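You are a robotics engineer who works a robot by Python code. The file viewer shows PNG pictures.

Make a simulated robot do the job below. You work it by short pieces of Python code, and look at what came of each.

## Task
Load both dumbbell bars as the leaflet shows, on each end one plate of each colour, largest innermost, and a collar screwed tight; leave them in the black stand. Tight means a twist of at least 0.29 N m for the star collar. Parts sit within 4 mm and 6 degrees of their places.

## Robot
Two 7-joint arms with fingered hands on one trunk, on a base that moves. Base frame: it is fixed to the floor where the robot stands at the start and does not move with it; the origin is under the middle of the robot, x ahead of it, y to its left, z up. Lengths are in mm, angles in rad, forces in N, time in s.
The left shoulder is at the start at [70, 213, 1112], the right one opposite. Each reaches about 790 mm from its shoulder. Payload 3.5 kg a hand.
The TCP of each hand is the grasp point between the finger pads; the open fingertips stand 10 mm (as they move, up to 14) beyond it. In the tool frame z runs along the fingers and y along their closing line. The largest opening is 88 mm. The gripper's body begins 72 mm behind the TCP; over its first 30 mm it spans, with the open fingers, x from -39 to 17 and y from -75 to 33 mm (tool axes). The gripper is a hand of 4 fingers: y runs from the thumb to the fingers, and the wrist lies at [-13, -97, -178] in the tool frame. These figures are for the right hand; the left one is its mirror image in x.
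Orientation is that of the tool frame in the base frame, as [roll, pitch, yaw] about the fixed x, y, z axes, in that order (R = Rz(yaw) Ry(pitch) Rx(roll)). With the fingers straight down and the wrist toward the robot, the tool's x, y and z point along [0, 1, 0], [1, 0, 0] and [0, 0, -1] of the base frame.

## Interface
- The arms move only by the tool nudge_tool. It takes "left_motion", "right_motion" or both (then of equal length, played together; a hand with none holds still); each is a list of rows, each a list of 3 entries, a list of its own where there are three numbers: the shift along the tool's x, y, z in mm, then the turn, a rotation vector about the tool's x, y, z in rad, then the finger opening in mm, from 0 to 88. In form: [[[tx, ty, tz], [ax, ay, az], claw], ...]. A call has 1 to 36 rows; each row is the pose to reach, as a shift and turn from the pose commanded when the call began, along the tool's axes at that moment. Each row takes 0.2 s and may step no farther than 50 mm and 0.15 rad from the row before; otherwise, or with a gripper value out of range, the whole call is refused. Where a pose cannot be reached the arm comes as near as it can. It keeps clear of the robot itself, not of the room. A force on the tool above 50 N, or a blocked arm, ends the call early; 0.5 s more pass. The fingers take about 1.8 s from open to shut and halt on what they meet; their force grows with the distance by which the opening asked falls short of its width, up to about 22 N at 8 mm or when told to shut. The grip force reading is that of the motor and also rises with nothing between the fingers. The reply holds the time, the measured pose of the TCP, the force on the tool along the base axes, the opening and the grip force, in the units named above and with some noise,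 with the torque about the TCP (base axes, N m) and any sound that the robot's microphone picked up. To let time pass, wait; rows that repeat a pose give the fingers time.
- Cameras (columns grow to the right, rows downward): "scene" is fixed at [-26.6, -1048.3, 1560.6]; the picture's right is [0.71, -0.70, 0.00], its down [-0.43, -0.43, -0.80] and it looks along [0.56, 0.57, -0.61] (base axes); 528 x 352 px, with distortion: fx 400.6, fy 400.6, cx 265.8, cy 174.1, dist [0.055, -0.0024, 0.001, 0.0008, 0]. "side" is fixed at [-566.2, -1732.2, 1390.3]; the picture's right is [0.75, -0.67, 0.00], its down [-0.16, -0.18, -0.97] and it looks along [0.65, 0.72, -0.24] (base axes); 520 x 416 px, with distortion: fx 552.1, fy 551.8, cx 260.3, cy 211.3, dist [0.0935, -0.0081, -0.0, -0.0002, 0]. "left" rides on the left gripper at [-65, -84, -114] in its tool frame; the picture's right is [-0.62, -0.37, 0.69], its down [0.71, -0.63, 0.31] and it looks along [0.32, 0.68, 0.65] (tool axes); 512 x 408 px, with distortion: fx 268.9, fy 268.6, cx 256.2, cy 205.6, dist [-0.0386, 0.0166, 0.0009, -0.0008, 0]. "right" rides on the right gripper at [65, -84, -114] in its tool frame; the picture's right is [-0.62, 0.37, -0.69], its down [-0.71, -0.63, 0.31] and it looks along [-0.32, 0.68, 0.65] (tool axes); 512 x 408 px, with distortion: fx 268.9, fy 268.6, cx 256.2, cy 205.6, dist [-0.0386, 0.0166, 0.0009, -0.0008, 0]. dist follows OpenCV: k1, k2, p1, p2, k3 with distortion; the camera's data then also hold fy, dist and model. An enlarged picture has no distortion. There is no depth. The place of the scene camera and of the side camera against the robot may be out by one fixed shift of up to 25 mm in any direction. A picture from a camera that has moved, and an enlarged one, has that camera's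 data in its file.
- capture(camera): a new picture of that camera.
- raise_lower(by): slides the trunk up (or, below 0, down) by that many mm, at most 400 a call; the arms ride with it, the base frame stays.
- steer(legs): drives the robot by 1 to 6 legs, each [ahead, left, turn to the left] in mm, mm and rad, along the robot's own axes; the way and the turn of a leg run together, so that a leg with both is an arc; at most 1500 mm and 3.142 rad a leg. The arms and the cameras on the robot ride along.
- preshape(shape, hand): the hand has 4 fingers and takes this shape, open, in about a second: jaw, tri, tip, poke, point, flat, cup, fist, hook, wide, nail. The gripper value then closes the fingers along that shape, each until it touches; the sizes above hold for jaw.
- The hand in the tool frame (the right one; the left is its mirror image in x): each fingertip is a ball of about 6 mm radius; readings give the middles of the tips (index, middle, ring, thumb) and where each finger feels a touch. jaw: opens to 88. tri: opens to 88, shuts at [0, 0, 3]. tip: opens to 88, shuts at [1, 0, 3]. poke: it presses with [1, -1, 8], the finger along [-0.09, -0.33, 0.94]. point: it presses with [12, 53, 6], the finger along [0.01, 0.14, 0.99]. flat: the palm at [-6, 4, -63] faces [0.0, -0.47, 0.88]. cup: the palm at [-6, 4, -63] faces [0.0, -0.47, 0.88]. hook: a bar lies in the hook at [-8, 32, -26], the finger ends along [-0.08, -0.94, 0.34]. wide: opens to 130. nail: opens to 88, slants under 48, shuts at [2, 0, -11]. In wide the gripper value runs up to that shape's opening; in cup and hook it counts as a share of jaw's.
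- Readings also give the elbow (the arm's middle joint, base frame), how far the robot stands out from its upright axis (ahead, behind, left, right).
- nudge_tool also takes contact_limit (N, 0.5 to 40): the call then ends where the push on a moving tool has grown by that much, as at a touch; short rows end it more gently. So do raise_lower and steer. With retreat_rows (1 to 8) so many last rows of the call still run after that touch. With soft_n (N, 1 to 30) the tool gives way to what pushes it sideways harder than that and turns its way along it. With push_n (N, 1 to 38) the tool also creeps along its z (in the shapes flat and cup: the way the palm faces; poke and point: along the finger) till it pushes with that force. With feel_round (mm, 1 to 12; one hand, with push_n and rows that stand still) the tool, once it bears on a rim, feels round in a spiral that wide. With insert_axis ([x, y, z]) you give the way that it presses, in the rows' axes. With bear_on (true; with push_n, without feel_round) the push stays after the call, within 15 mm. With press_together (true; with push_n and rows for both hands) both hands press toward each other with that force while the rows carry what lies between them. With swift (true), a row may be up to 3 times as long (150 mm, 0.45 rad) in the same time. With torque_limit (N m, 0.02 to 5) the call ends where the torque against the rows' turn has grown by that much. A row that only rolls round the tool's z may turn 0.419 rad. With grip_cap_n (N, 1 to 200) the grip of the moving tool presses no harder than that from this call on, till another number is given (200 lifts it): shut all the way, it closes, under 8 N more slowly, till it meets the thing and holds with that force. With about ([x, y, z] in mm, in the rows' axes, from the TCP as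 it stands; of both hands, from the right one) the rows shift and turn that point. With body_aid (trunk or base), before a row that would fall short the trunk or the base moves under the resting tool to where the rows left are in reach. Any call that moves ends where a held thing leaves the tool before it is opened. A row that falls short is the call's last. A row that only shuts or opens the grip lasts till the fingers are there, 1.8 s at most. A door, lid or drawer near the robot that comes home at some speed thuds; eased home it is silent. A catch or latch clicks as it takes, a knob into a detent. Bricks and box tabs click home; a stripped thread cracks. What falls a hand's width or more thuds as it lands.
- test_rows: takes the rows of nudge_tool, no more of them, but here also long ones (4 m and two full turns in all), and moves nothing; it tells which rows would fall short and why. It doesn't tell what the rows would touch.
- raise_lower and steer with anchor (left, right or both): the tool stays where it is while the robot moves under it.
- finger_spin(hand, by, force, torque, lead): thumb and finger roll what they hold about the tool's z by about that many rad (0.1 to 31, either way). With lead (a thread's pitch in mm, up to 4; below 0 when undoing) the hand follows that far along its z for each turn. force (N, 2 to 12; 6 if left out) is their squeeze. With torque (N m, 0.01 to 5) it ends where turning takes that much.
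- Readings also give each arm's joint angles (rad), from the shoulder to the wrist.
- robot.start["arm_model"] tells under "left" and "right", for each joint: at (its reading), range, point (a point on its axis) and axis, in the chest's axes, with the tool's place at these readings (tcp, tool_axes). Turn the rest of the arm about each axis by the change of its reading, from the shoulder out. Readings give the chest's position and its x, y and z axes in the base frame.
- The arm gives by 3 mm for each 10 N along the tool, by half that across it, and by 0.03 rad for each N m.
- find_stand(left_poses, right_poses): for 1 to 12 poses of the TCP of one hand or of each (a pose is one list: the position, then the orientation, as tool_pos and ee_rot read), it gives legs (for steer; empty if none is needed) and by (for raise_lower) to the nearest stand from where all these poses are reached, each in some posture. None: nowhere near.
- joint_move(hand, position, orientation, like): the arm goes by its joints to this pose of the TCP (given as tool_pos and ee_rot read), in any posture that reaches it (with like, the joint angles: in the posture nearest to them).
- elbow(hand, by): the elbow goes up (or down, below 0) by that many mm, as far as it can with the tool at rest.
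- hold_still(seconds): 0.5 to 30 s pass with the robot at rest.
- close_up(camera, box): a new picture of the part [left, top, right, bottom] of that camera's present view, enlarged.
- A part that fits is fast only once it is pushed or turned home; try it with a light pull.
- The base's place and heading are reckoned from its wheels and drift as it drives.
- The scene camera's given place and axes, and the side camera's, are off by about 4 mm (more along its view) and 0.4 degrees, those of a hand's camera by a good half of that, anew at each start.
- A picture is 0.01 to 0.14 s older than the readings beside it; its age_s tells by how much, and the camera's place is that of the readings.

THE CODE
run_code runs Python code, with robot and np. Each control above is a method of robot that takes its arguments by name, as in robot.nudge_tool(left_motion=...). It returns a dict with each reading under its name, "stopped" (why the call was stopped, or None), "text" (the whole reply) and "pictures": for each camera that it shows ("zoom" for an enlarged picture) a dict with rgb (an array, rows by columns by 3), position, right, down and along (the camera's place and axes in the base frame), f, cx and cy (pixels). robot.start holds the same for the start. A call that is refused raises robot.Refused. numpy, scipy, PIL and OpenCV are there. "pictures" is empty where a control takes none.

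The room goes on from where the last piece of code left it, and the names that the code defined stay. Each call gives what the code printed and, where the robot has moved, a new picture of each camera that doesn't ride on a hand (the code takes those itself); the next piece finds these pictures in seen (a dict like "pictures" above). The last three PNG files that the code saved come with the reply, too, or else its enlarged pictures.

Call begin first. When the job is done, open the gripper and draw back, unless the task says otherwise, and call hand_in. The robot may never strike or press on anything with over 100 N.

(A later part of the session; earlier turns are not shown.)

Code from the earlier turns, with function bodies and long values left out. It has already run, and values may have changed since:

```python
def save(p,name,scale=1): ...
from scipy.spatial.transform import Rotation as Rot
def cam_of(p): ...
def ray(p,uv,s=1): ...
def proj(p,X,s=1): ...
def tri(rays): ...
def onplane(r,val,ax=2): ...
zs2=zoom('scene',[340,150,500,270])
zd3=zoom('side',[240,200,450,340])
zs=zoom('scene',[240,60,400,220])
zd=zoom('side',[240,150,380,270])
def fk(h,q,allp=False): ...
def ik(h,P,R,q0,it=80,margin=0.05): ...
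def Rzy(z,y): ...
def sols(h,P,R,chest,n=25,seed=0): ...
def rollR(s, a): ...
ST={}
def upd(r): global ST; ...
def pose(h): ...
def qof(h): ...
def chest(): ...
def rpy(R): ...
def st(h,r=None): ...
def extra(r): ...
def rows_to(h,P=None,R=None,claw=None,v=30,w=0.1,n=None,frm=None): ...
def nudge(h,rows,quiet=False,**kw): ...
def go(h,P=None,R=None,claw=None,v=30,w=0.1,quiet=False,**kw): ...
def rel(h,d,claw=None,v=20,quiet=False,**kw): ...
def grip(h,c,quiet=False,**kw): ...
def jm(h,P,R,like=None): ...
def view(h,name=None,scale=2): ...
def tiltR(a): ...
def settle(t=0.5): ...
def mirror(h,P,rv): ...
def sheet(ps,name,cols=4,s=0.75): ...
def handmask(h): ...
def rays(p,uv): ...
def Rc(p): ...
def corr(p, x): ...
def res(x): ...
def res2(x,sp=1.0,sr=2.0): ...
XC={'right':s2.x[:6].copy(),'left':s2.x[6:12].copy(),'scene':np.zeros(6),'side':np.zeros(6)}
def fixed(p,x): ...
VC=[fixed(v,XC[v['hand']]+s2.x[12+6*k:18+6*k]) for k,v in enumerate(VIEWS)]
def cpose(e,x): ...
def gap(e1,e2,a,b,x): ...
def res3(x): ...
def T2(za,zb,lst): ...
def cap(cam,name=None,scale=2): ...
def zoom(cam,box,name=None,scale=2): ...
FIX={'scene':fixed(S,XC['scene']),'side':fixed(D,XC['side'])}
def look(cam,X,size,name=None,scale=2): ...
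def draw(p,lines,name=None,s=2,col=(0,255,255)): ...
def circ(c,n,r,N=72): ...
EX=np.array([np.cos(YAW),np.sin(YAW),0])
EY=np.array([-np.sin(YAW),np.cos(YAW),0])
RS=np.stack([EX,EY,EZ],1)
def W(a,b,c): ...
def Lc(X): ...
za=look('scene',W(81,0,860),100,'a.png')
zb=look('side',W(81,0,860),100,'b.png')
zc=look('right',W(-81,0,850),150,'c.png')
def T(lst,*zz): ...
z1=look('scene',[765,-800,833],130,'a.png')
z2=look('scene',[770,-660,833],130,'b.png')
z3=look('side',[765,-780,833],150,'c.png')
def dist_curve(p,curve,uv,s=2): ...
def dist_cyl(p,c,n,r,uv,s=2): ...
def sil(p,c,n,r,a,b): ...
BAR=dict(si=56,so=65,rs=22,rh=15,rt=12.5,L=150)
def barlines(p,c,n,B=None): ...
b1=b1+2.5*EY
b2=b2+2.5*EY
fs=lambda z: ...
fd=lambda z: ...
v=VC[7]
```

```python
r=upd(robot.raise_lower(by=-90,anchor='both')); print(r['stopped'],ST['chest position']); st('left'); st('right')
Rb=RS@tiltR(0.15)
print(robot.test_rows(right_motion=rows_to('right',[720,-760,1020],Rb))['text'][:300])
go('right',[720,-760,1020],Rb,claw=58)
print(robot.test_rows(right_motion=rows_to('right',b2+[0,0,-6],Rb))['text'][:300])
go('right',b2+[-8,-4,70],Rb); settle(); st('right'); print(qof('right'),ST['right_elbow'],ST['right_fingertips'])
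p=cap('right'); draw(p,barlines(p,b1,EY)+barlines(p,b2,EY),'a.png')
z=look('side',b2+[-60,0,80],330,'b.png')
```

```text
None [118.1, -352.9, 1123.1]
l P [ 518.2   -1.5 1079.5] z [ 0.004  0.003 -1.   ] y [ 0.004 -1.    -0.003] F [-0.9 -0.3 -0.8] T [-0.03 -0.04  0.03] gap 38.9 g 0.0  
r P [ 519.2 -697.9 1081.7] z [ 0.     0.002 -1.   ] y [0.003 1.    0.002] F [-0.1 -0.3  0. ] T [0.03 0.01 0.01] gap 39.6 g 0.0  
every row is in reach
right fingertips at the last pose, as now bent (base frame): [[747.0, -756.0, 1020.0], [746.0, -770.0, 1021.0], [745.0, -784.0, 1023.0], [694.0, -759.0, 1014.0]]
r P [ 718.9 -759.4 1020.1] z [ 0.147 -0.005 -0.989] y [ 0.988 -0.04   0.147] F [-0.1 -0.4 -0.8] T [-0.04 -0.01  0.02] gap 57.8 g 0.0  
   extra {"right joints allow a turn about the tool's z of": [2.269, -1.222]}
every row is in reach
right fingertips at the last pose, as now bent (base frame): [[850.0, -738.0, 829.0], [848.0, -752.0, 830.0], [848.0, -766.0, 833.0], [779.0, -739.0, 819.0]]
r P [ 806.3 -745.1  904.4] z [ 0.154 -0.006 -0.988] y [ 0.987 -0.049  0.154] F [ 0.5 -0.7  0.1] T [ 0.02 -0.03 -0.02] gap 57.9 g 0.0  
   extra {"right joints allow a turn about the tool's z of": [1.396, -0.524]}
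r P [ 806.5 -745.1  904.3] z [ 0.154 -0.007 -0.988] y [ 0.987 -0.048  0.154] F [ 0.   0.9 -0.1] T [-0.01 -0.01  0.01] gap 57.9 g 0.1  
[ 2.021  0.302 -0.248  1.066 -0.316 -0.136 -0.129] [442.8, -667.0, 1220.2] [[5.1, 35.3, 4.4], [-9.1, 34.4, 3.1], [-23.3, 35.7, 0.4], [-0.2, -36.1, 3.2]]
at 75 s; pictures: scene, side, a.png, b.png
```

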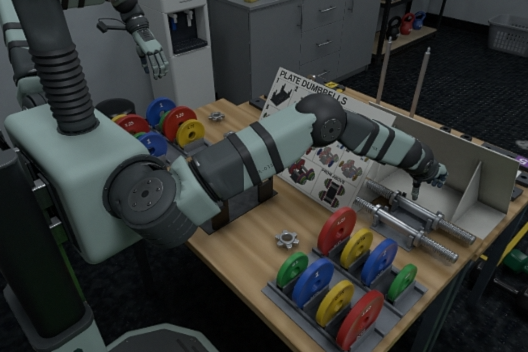

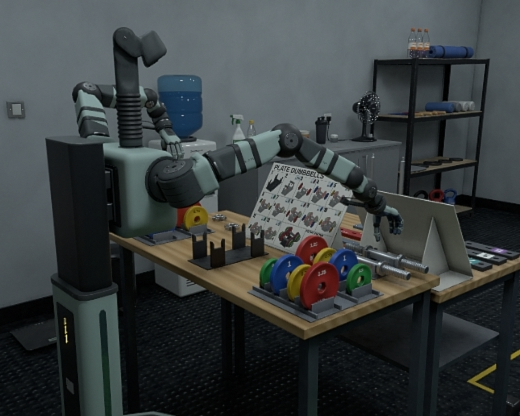

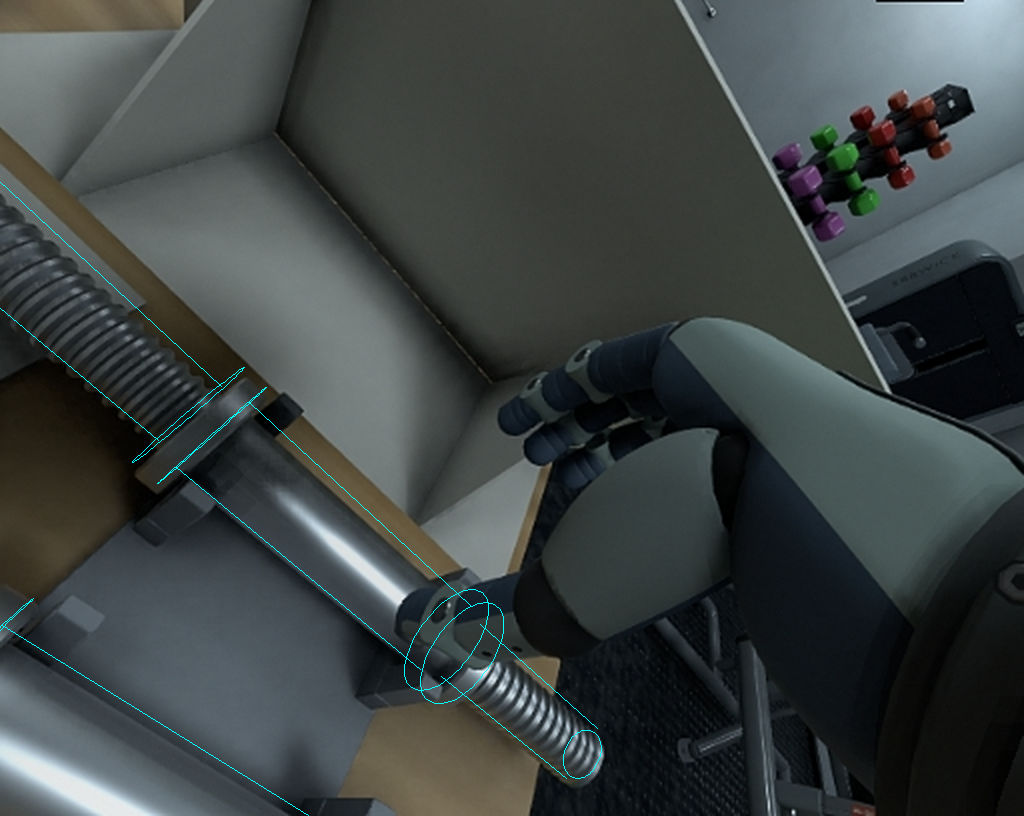

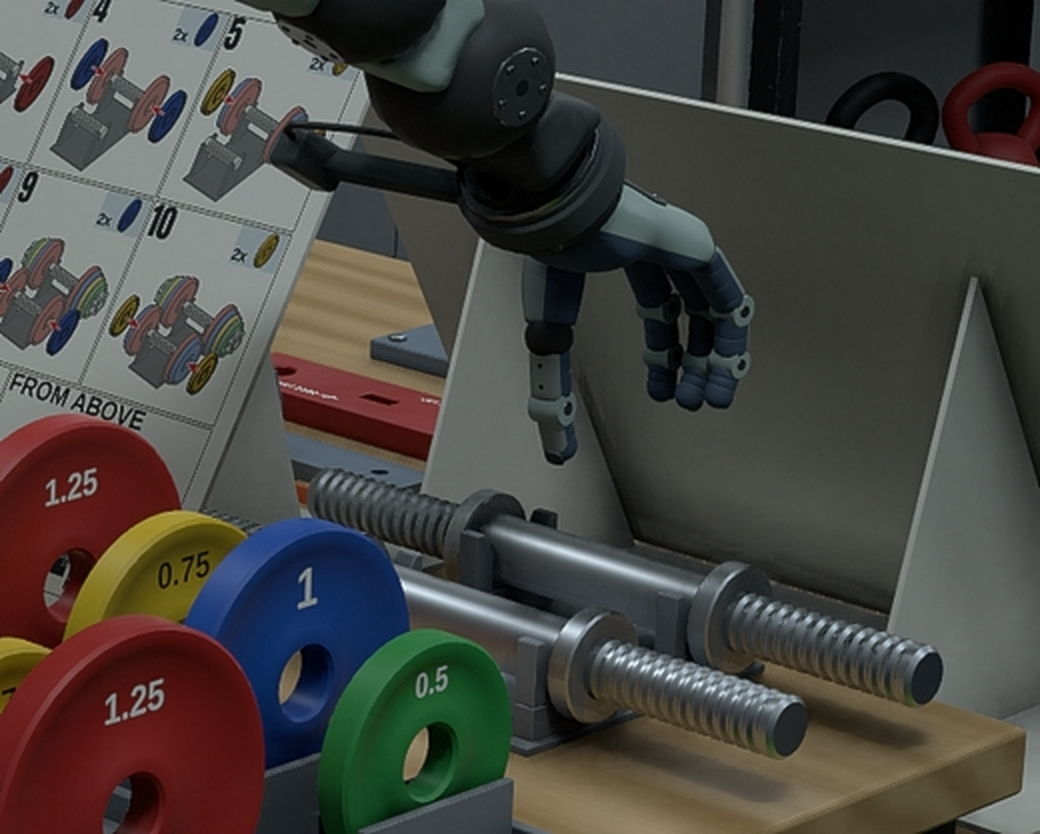

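```python
def touch(h):
    return {k:v for k,v in ST.items() if k.startswith(h) and ('touch' in k or 'feel' in k)}
G=b2+4*EY+np.array([0,0,-5])
go('right',G+[0,0,45],Rb,quiet=True)
r=go('right',G,Rb,v=10,contact_limit=8)
if not r['stopped']:
    r=grip('right',0); r=settle(); st('right'); print(r['text'])
p=cap('right'); draw(p,barlines(p,b2,EY),'a.png')
z=look('side',b2+[-30,0,40],200,'b.png')
```

```text
r P [ 811.5 -736.4  828.1] z [ 0.148 -0.006 -0.989] y [ 0.988 -0.038  0.148] F [-0.5  0.2  0. ] T [ 0.01  0.   -0.02] gap 57.9 g 0.1  
   extra {"right joints allow a turn about the tool's z of": [1.222, -0.349]}
r P [ 811.8 -736.8  825.2] z [ 0.145 -0.003 -0.989] y [ 0.989 -0.037  0.145] F [ 0.2  1.5 -4.4] T [ 0.01 -0.01  0.06] gap 15.5 g 21.9  
   extra {'left_mean force': [-0.07, 0.06, 0.1], 'right_mean force': [0.79, 0.1, -0.39], 'right_touch': [[5.8, 10.7, 1.1], [-8.9, 9.4, 1.0], [-22.7, 10.4, -0.5], [1.0, -12.9, -1.5]], "right joints allow a turn about the tool's z of": [1.222, -0.349]}
r P [ 812.2 -737.5  825.5] z [ 0.146 -0.005 -0.989] y [ 0.989 -0.038  0.146] F [ 1.1  0.9 -7.7] T [0.01 0.01 0.06] gap 15.0 g 21.7  
time_s: 81.5
left_tool_pos: [519.5, -1.9, 1079.3]
left_ee_rot: [-3.14, -0.005, 0.001]
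left_ft_force: [1.1, 1.0, -0.9]
left_mean force: [-0.17, 0.3, -0.02]
left_wrist_torque: [0.0, 0.0, 0.01]
left_finger_gap: 38.9
left_grasp_force: 0.0
left_shape: jaw
left_fingertips: [[-4.7, 24.5, 3.5], [9.2, 26.8, 3.0], [22.9, 26.2, -0.1], [0.1, -27.0, 2.9]]
left_joint angles: [2.981, 0.834, 0.098, 1.639, 0.785, -1.295, -2.354]
left_elbow: [253.4, 74.9, 1311.9]
right_tool_pos: [812.2, -737.5, 825.5]
right_ee_rot: [2.995, -0.001, 1.533]
right_ft_force: [1.1, 0.9, -7.7]
right_mean force: [0.89, 1.14, -6.23]
right_wrist_torque: [0.01, 0.01, 0.06]
right_finger_gap: 15.0
right_grasp_force: 21.7
right_shape: jaw
right_fingertips: [[5.3, 13.2, 3.0], [-9.8, 12.6, 2.9], [-23.2, 15.4, 0.9], [0.3, -16.2, 1.8]]
right_touch: [[5.1, 11.1, 1.1], [-9.0, 10.2, 0.4], [-23.0, 10.7, -1.0], [1.3, -14.2, -0.7]]
right_joint angles: [1.806, 0.304, -0.19, 0.939, -0.307, -0.061, -0.12]
right_elbow: [459.7, -662.5, 1160.6]
trunk travel left (down, up): [-682.0, 158.0]
robot x, y, heading: [116.9, -355.0, -0.011]
stands out: [744.0, 265.0, 514.0, 426.0]
chest position: [121.3, -353.0, 1121.4]
chest axes: [[0.9999, -0.0143, -0.0054], [0.0143, 0.9999, 0.0005], [0.0054, -0.0005, 1.0]]
at 81 s; pictures: scene, side, a.png, b.png
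```

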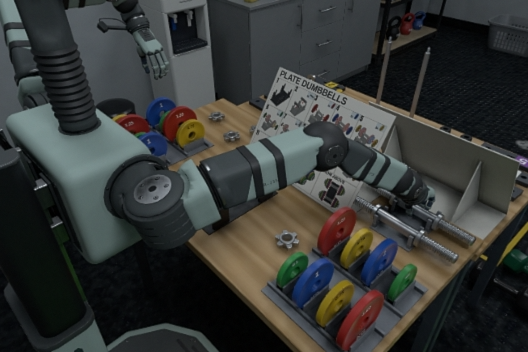

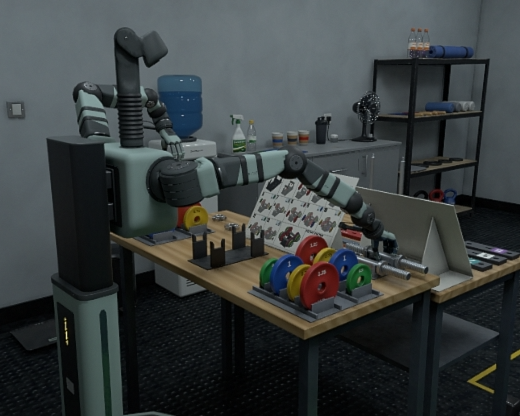

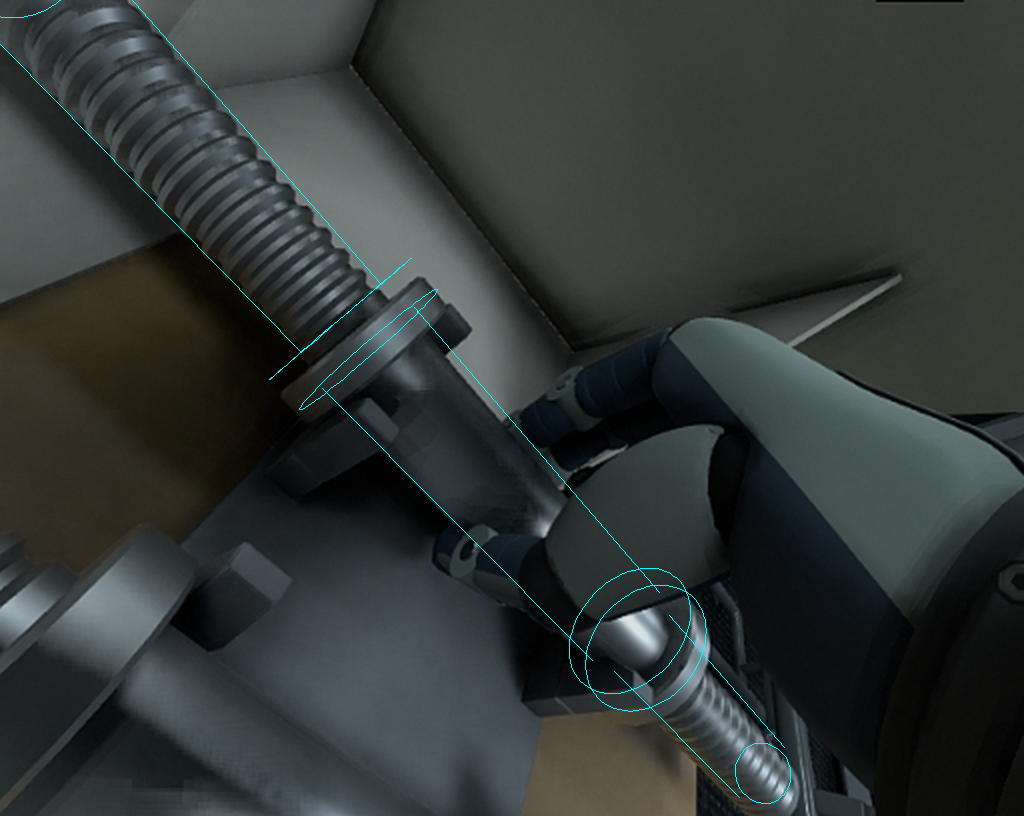

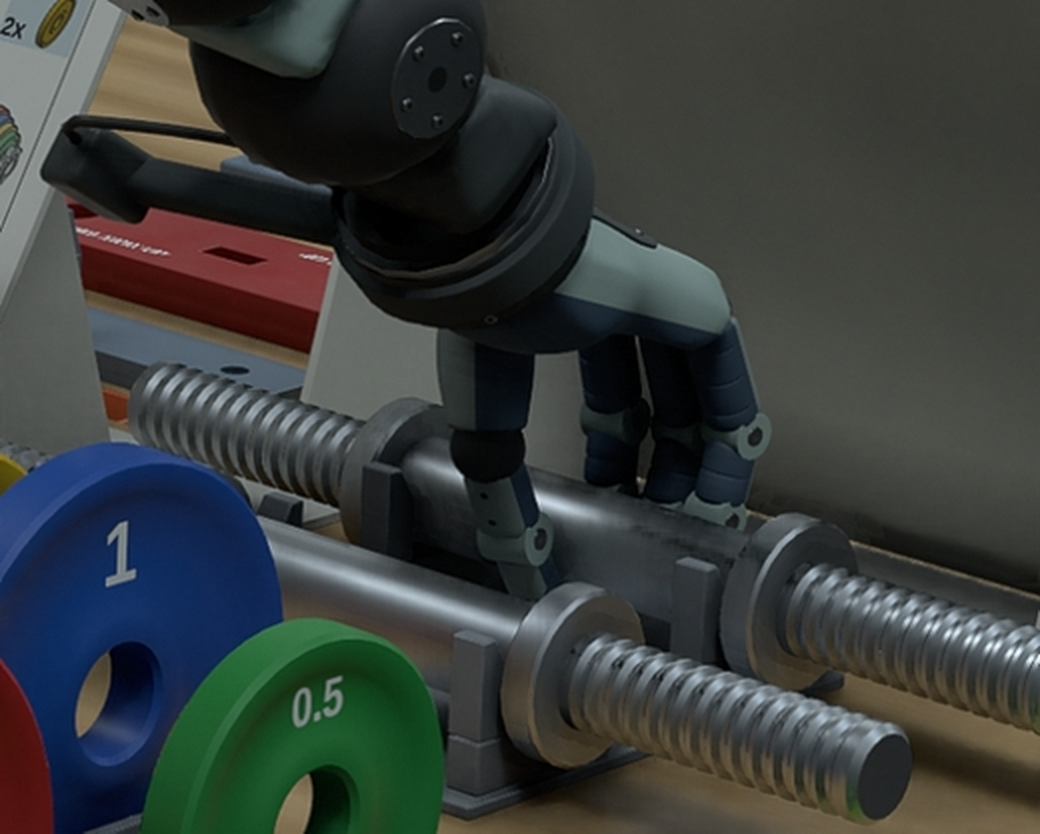

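```python
r=rel('right',[0,0,48],v=6); r=settle(1); st('right'); print(r['right_mean force'],r.get('right_touch'))
z=look('side',b2+[-30,0,50],260,'a.png'); z=look('scene',b2+[-30,0,50],260,'b.png')
```

```text
r P [ 812.3 -737.5  878.3] z [ 0.142 -0.006 -0.99 ] y [ 0.989 -0.039  0.142] F [  1.2  -0.7 -11.9] T [ 0.06 -0.02  0.04] gap 15.1 g 21.5  
   extra {'right_touch': [[4.3, 8.9, -2.2], [-8.3, 10.8, 1.6], [-23.1, 10.5, -0.1], [-1.4, -14.2, -2.7]], "right joints allow a turn about the tool's z of": [1.396, -0.524]}
r P [ 812.4 -737.5  877.3] z [ 0.142 -0.007 -0.99 ] y [ 0.989 -0.038  0.142] F [  1.1   0.1 -12. ] T [ 0.07 -0.03  0.05] gap 15.0 g 22.0  
[1.14, -0.16, -12.37] [[4.1, 9.2, -2.1], [-8.6, 9.6, 2.0], [-22.8, 10.8, 0.4], [-0.5, -14.8, -3.3]]
at 85 s; pictures: scene, side, a.png, b.png
```

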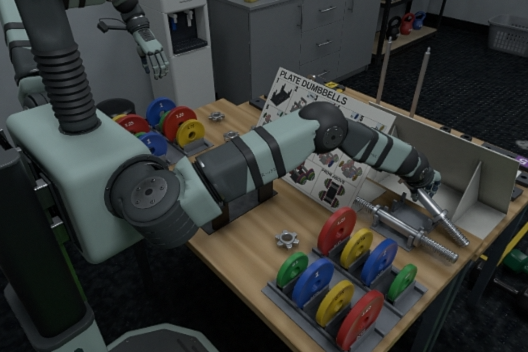

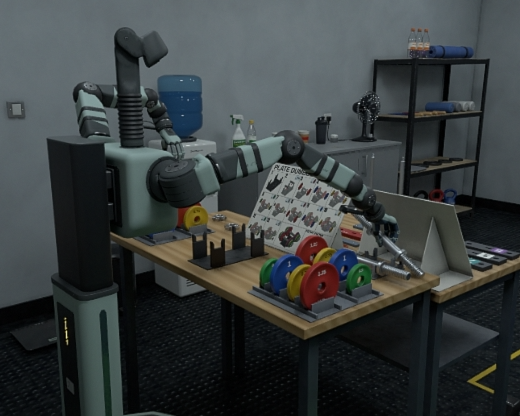

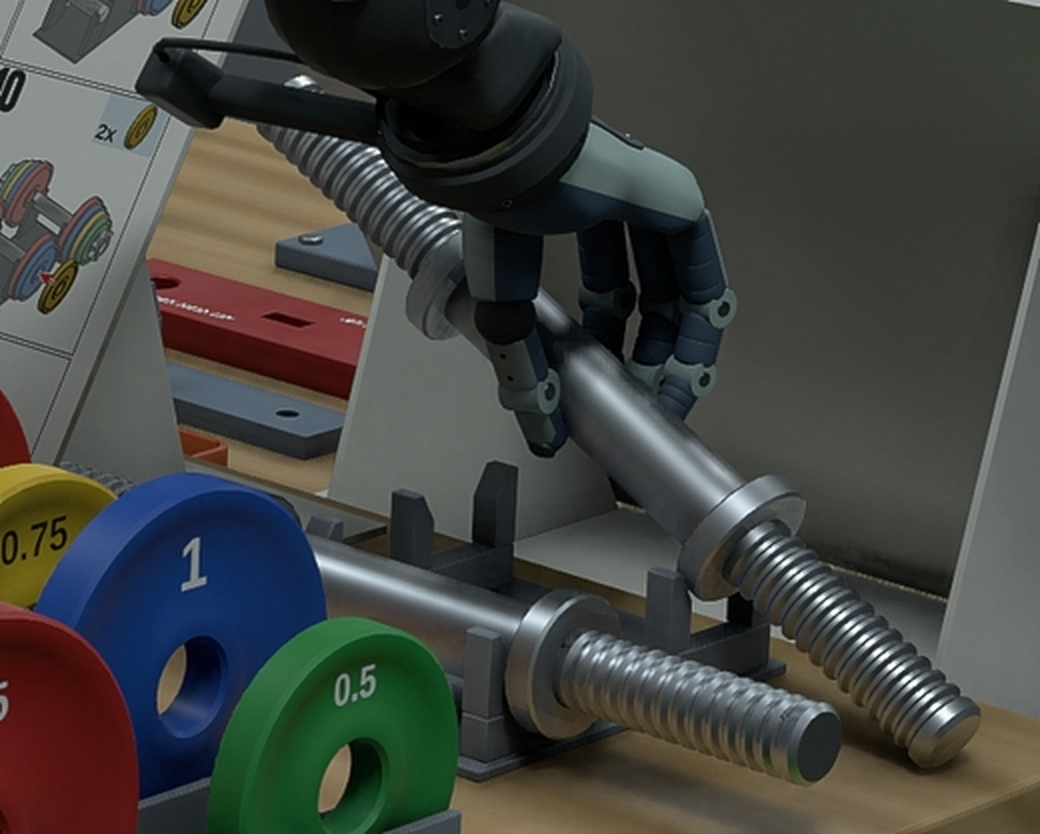

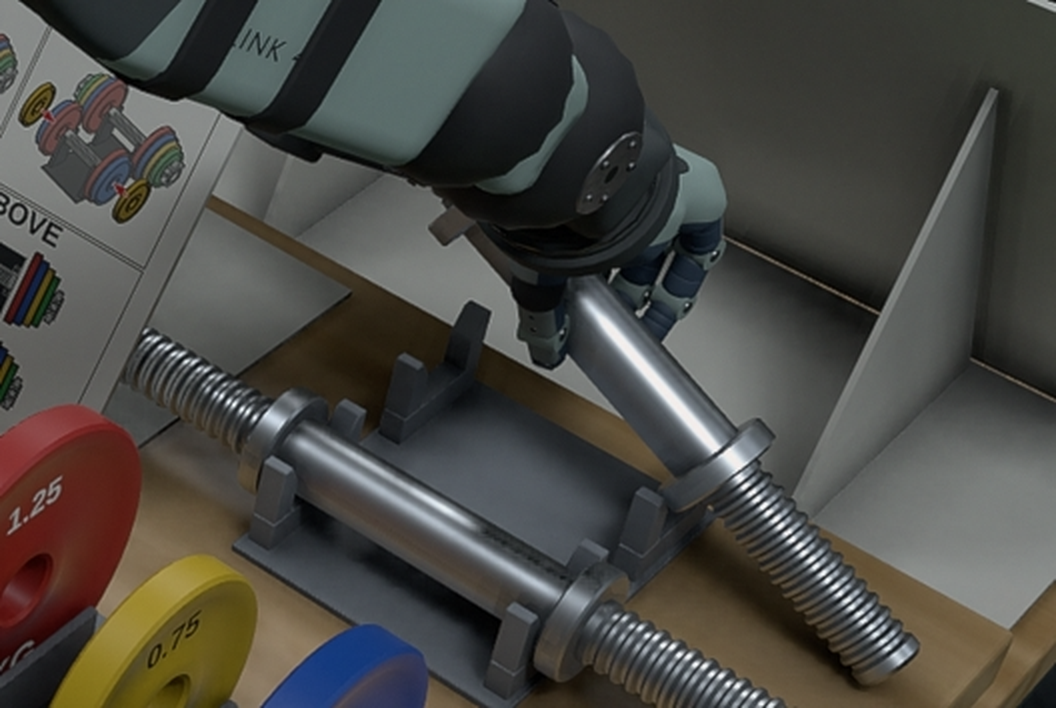

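```python
zb_=look('side',b2+[-30,0,50],260); za_=look('scene',b2+[-30,0,50],260)
T([('end',(897,663),(953,733))],za_,zb_)
r=rel('right',-7*EY+[0,0,-16],v=3,contact_limit=8); r=settle(1); st('right'); print(r['right_mean force'],r.get('right_touch'))
z=look('side',b2+[-10,-20,30],180,'a.png'); z=look('scene',b2+[-10,-20,30],180,'b.png')
```

```text
end [ 800.5 -883.3  815.9] loc [ 320.3 -518.3  815.9] [0.3, 0.3]
r P [ 810.8 -743.5  860.7] z [ 0.139 -0.007 -0.99 ] y [ 0.99  -0.038  0.139] F [  0.1  -0.6 -11.3] T [-0.1  -0.05  0.01] gap 14.6 g 21.9  
   extra {'right_touch': [[5.4, 9.7, -2.7], [-10.0, 9.3, 0.9], [-23.2, 10.1, -0.1], [-0.2, -13.9, -3.1]], "right joints allow a turn about the tool's z of": [1.222, -0.524]}
r P [ 810.8 -743.6  861. ] z [ 0.139 -0.007 -0.99 ] y [ 0.99  -0.038  0.139] F [  0.1  -0.5 -11.7] T [-0.08  0.01  0.02] gap 14.6 g 22.2  
[0.22, 0.15, -12.36] [[5.1, 10.8, -3.4], [-10.0, 9.8, 1.3], [-22.7, 9.4, 0.3], [-0.5, -14.2, -3.4]]
at 88 s; pictures: scene, side, a.png, b.png
```

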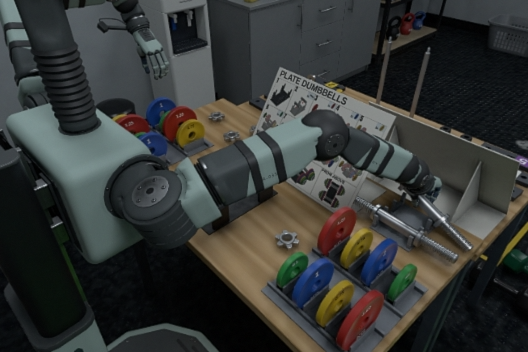

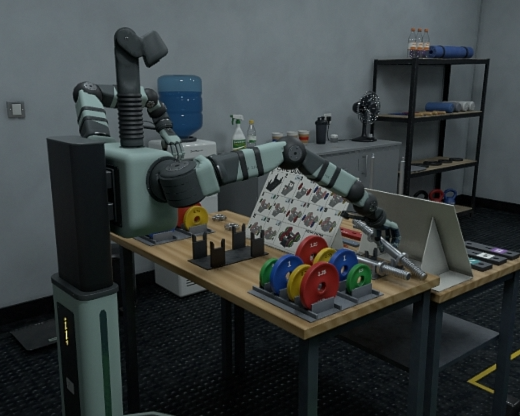

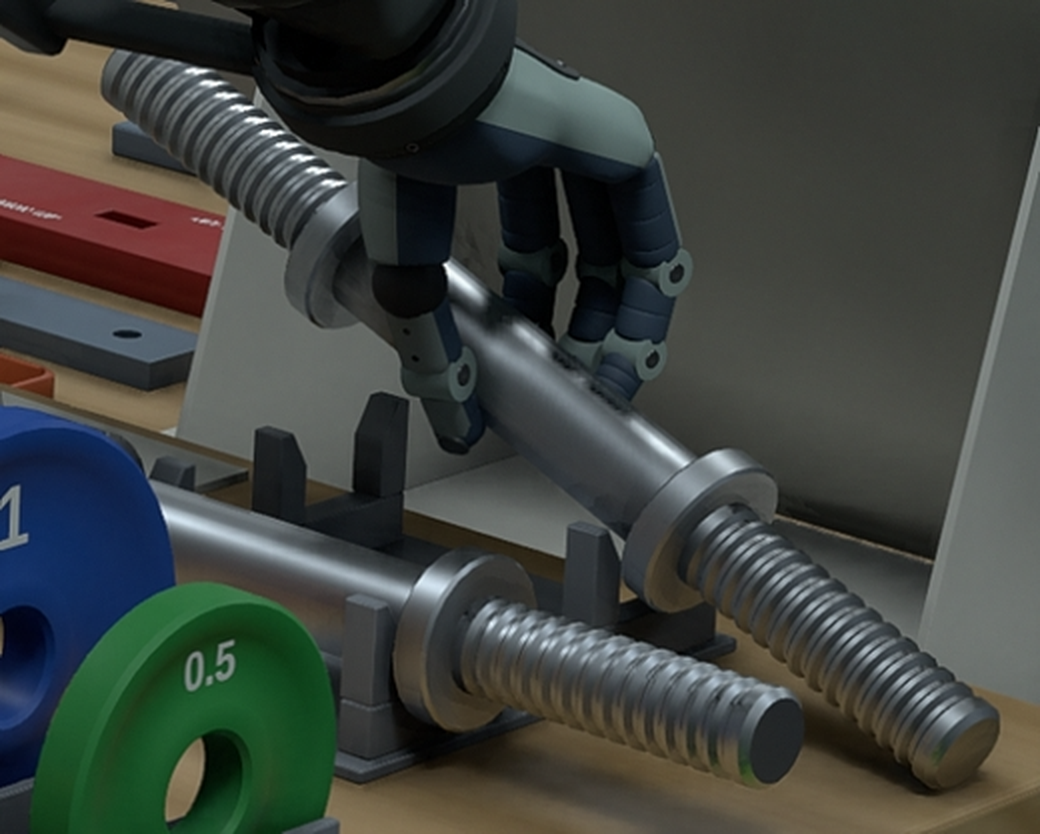

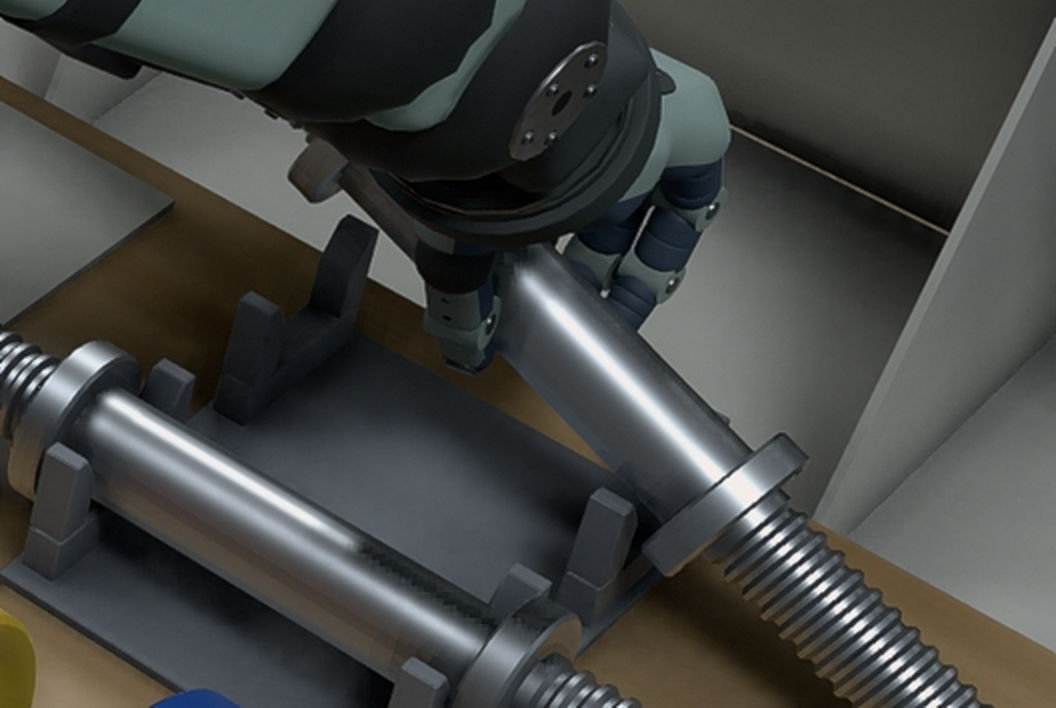

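```python
r=go('right',[811.5,-740.5,843],v=3,contact_limit=8); 
r=go('right',[812,-737.5,832],v=3,contact_limit=8);
r=go('right',[812,-737.5,826],v=2,contact_limit=8); r=settle(1); st('right'); print(r['right_mean force'],r.get('right_touch'))
z=look('side',b2+[-10,0,30],200); draw(z,barlines(z,b2,EY),'a.png'); p=cap('right'); draw(p,barlines(p,b2,EY),'b.png')
```

```text
r P [ 813.5 -740.9  844.2] z [ 0.142 -0.008 -0.99 ] y [ 0.989 -0.032  0.142] F [  1.6   0.7 -12.1] T [-0.08 -0.04  0.09] gap 14.6 g 22.1  
   extra {'right_touch': [[3.8, 10.6, -2.8], [-11.0, 9.4, 1.2], [-22.5, 10.2, -0.5], [-0.5, -13.3, -4.2]], "right joints allow a turn about the tool's z of": [1.222, -0.524]}
r P [ 812.2 -737.7  832. ] z [ 0.143 -0.008 -0.99 ] y [ 0.989 -0.032  0.143] F [-0.3 -1.7 -7.2] T [-0.02  0.    0.14] gap 15.1 g 22.1  
   extra {'right_touch': [[3.9, 9.9, -3.0], [-11.4, 9.4, 0.5], [-23.2, 11.0, -1.3], [-2.6, -14.4, -5.3]], "right joints allow a turn about the tool's z of": [1.222, -0.349]}
r P [ 811.1 -737.4  827.4] z [ 0.143 -0.005 -0.99 ] y [ 0.989 -0.037  0.143] F [ 0.2 -2.1 -4.7] T [0.1  0.01 0.08] gap 12.9 g 22.1  
   extra {'right_touch': [[5.1, 14.5, -12.1], [-9.2, 6.7, -2.2], [-24.6, 10.3, -1.9], [-2.1, -11.3, -9.5]], "right joints allow a turn about the tool's z of": [1.222, -0.349]}
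r P [ 811.4 -737.4  827.4] z [ 0.142 -0.003 -0.99 ] y [ 0.989 -0.038  0.142] F [ 1.4 -2.6 -4.5] T [0.07 0.   0.04] gap 11.4 g 22.1  
[1.3, -2.17, -3.7] [[6.1, 14.0, -11.6], [-9.1, 6.8, -2.3], [-23.7, 10.0, -1.9], [-1.1, -11.5, -9.1]]
at 94 s; pictures: scene, side, a.png, b.png
```

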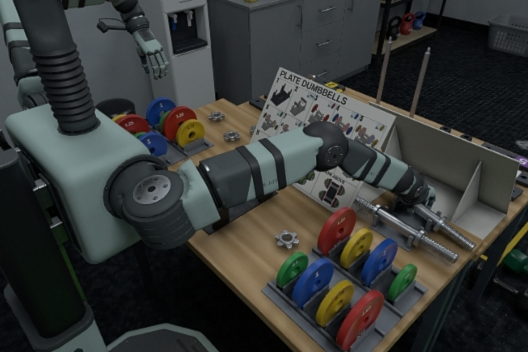

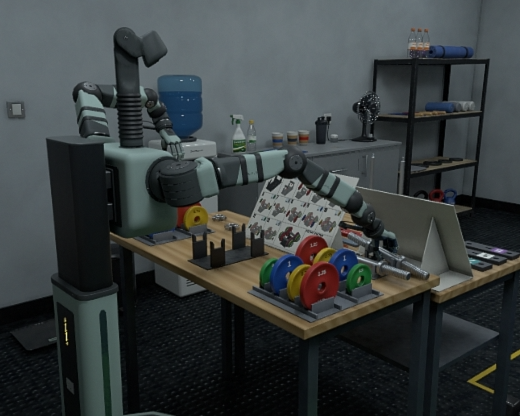

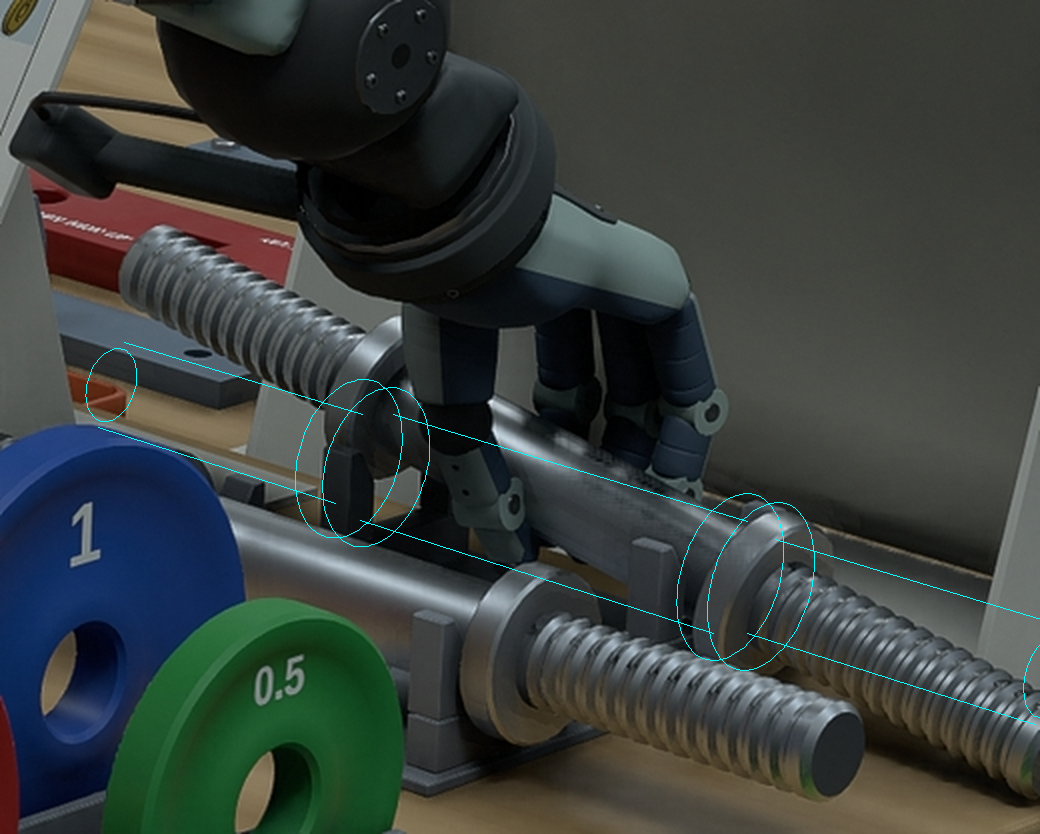

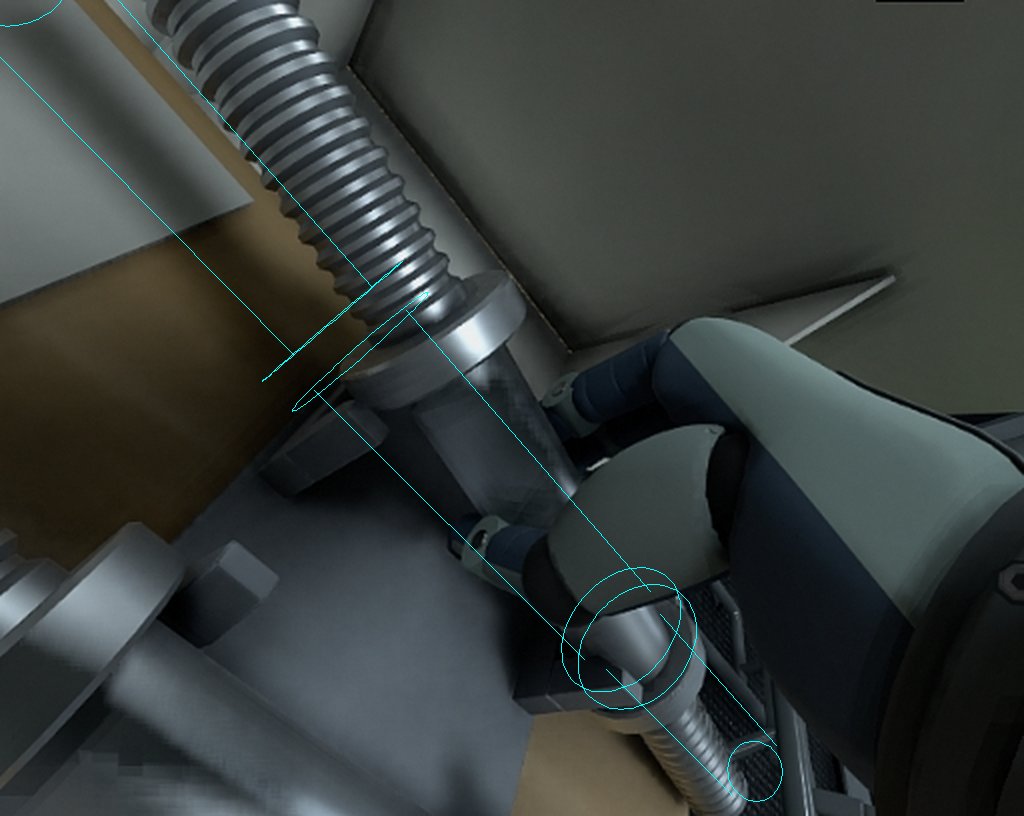

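```python
r=rel('right',6*EY,v=2,contact_limit=12); r=rel('right',[0,0,-3],v=2,contact_limit=10); r=settle(1); st('right'); print(r['right_mean force'],r.get('right_touch'))
z=look('side',b2+[-10,0,30],200); draw(z,barlines(z,b2,EY),'a.png'); p=cap('right'); draw(p,barlines(p,b2,EY),'b.png')
```

```text
r P [ 809.8 -733.7  828. ] z [ 0.14  -0.006 -0.99 ] y [ 0.989 -0.039  0.14 ] F [ 3.5 -5.3 -5.4] T [ 0.14 -0.01  0.04] gap 11.6 g 22.2  
   extra {'right_touch': [[7.2, 14.3, -13.9], [-9.5, 7.3, -2.9], [-24.3, 9.1, -3.6], [-0.1, -11.0, -9.9]], "right joints allow a turn about the tool's z of": [1.222, -0.524]}
r P [ 811.  -732.9  825.1] z [ 0.142 -0.006 -0.99 ] y [ 0.989 -0.039  0.142] F [ 1.  -5.2 -4. ] T [ 0.14 -0.01  0.1 ] gap 11.0 g 22.2  
   extra {'right_touch': [[5.9, 14.1, -14.7], [-9.5, 7.1, -5.4], [-23.3, 10.3, -4.4], [0.8, -9.4, -11.6]], "right joints allow a turn about the tool's z of": [1.222, -0.524]}
r P [ 811.3 -733.4  824.8] z [ 0.142 -0.004 -0.99 ] y [ 0.989 -0.041  0.142] F [ 2.6 -4.9 -3.5] T [ 0.14  0.04 -0.05] gap 9.1 g 22.5  
[1.86, -4.65, -3.66] [[7.9, 13.9, -16.1], [-9.8, 7.6, -5.6], [-22.7, 9.6, -4.5], [-0.5, -11.1, -11.7]]
at 97 s; pictures: scene, side, a.png, b.png
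```

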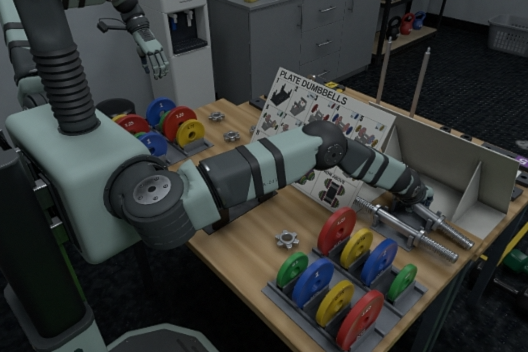

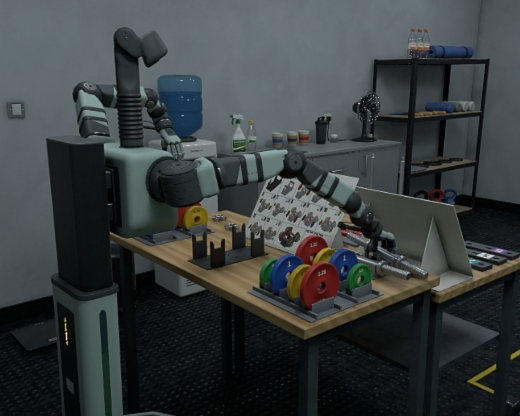

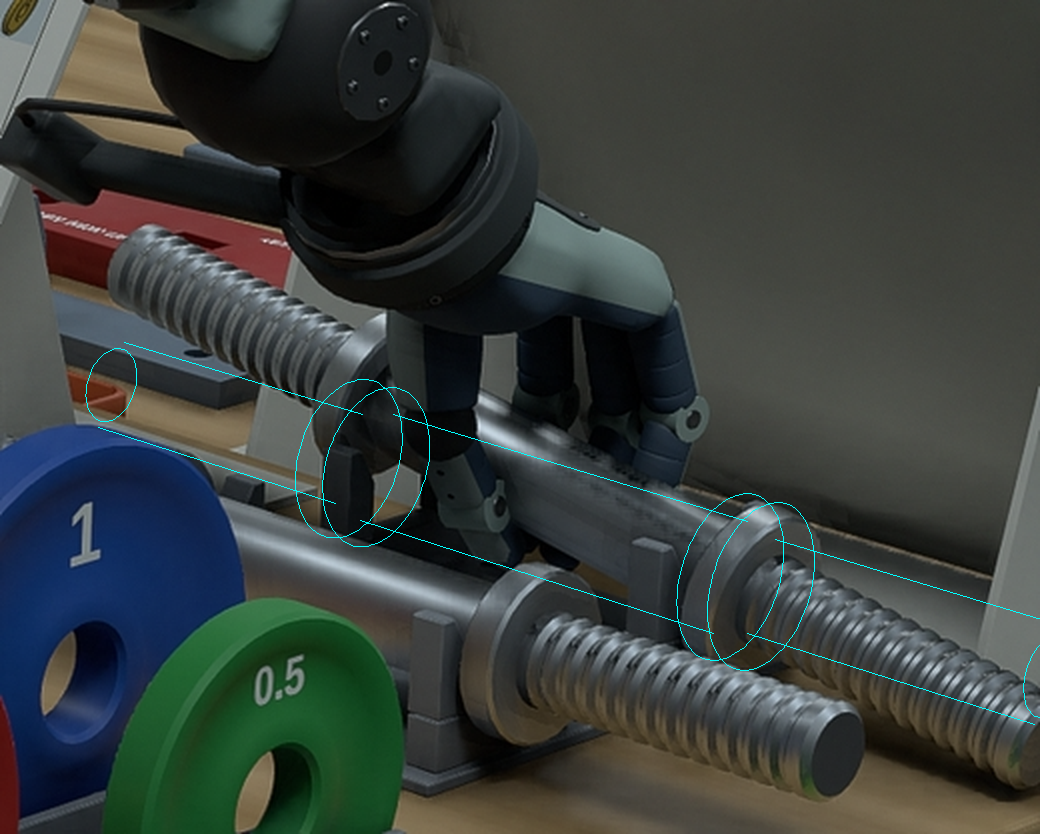

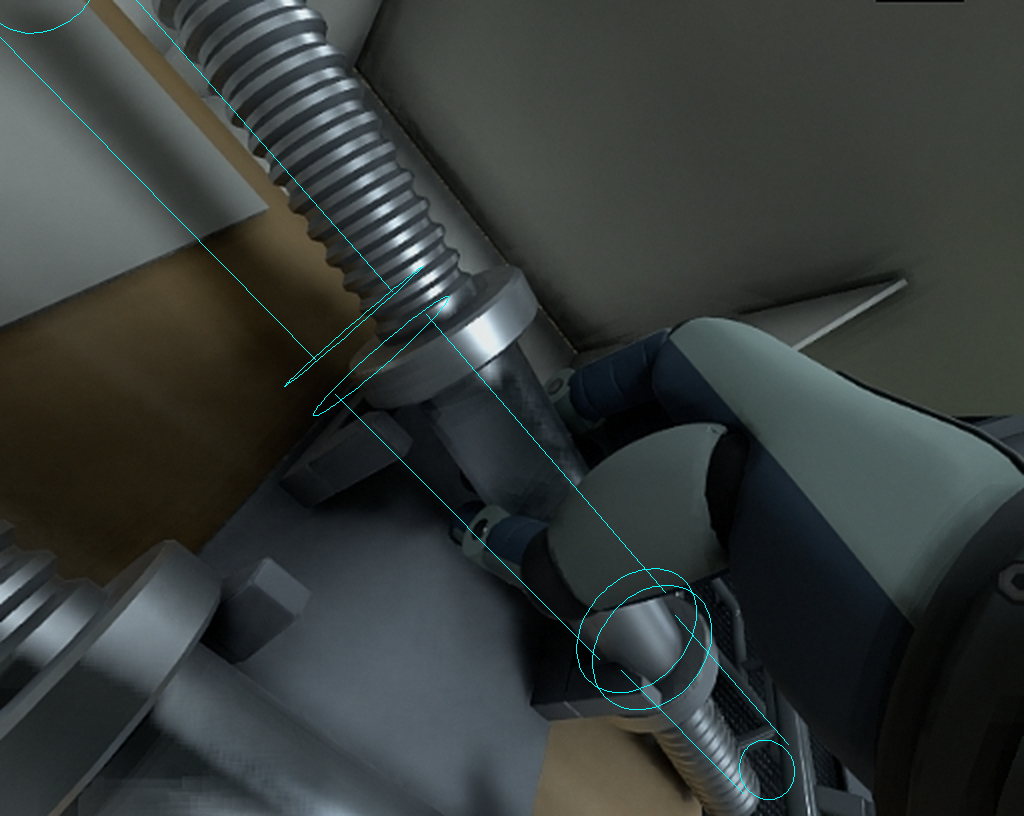

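```python
r=rel('right',3.5*EY,v=1.5,contact_limit=10); r=settle(); print(r['right_mean force'])
P,R=pose('right')
r=go('right',P+[0,0,-2],Rot.from_rotvec(-0.12*EX).as_matrix()@R,w=0.02,contact_limit=12); r=settle(1); st('right'); print(r['right_mean force'],r.get('right_touch'))
z=look('side',b2+[-10,0,30],200); draw(z,barlines(z,b2,EY),'a.png'); p=cap('right'); draw(p,barlines(p,b2,EY),'b.png')
```

```text
r P [ 811.7 -730.7  824.2] z [ 0.143 -0.005 -0.99 ] y [ 0.989 -0.037  0.143] F [ 5.3 -4.7 -5.1] T [0.16 0.02 0.14] gap 10.2 g 22.1  
   extra {'right_touch': [[2.9, 13.5, -16.1], [-9.5, 7.4, -5.6], [-23.3, 8.2, -4.7], [-1.2, -12.4, -17.1]], "right joints allow a turn about the tool's z of": [1.222, -0.524]}
[4.43, -4.75, -5.06]
r P [ 809.8 -729.6  817.7] z [ 0.132 -0.116 -0.984] y [ 0.99  -0.033  0.136] F [  2.5  -5.  -10.7] T [ 0.18  0.04 -0.06] gap 9.1 g 21.7  
   extra {'right_touch': [[9.7, 13.9, -16.7], [-8.4, 6.4, -6.3], [-23.7, 9.0, -3.9], [0.9, -12.0, -16.4]], "right joints allow a turn about the tool's z of": [1.222, -0.524]}
r P [ 811.7 -726.1  817.8] z [ 0.129 -0.117 -0.985] y [ 0.991 -0.02   0.132] F [  3.8  -1.6 -12.6] T [0.08 0.07 0.19] gap 9.3 g 22.4  
[2.3, -3.09, -12.15] [[0.9, 14.5, -15.2], [-8.1, 6.7, -3.9], [-23.4, 8.8, -4.8], [-0.9, -11.1, -17.1]]
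at 101 s; pictures: scene, side, a.png, b.png
```

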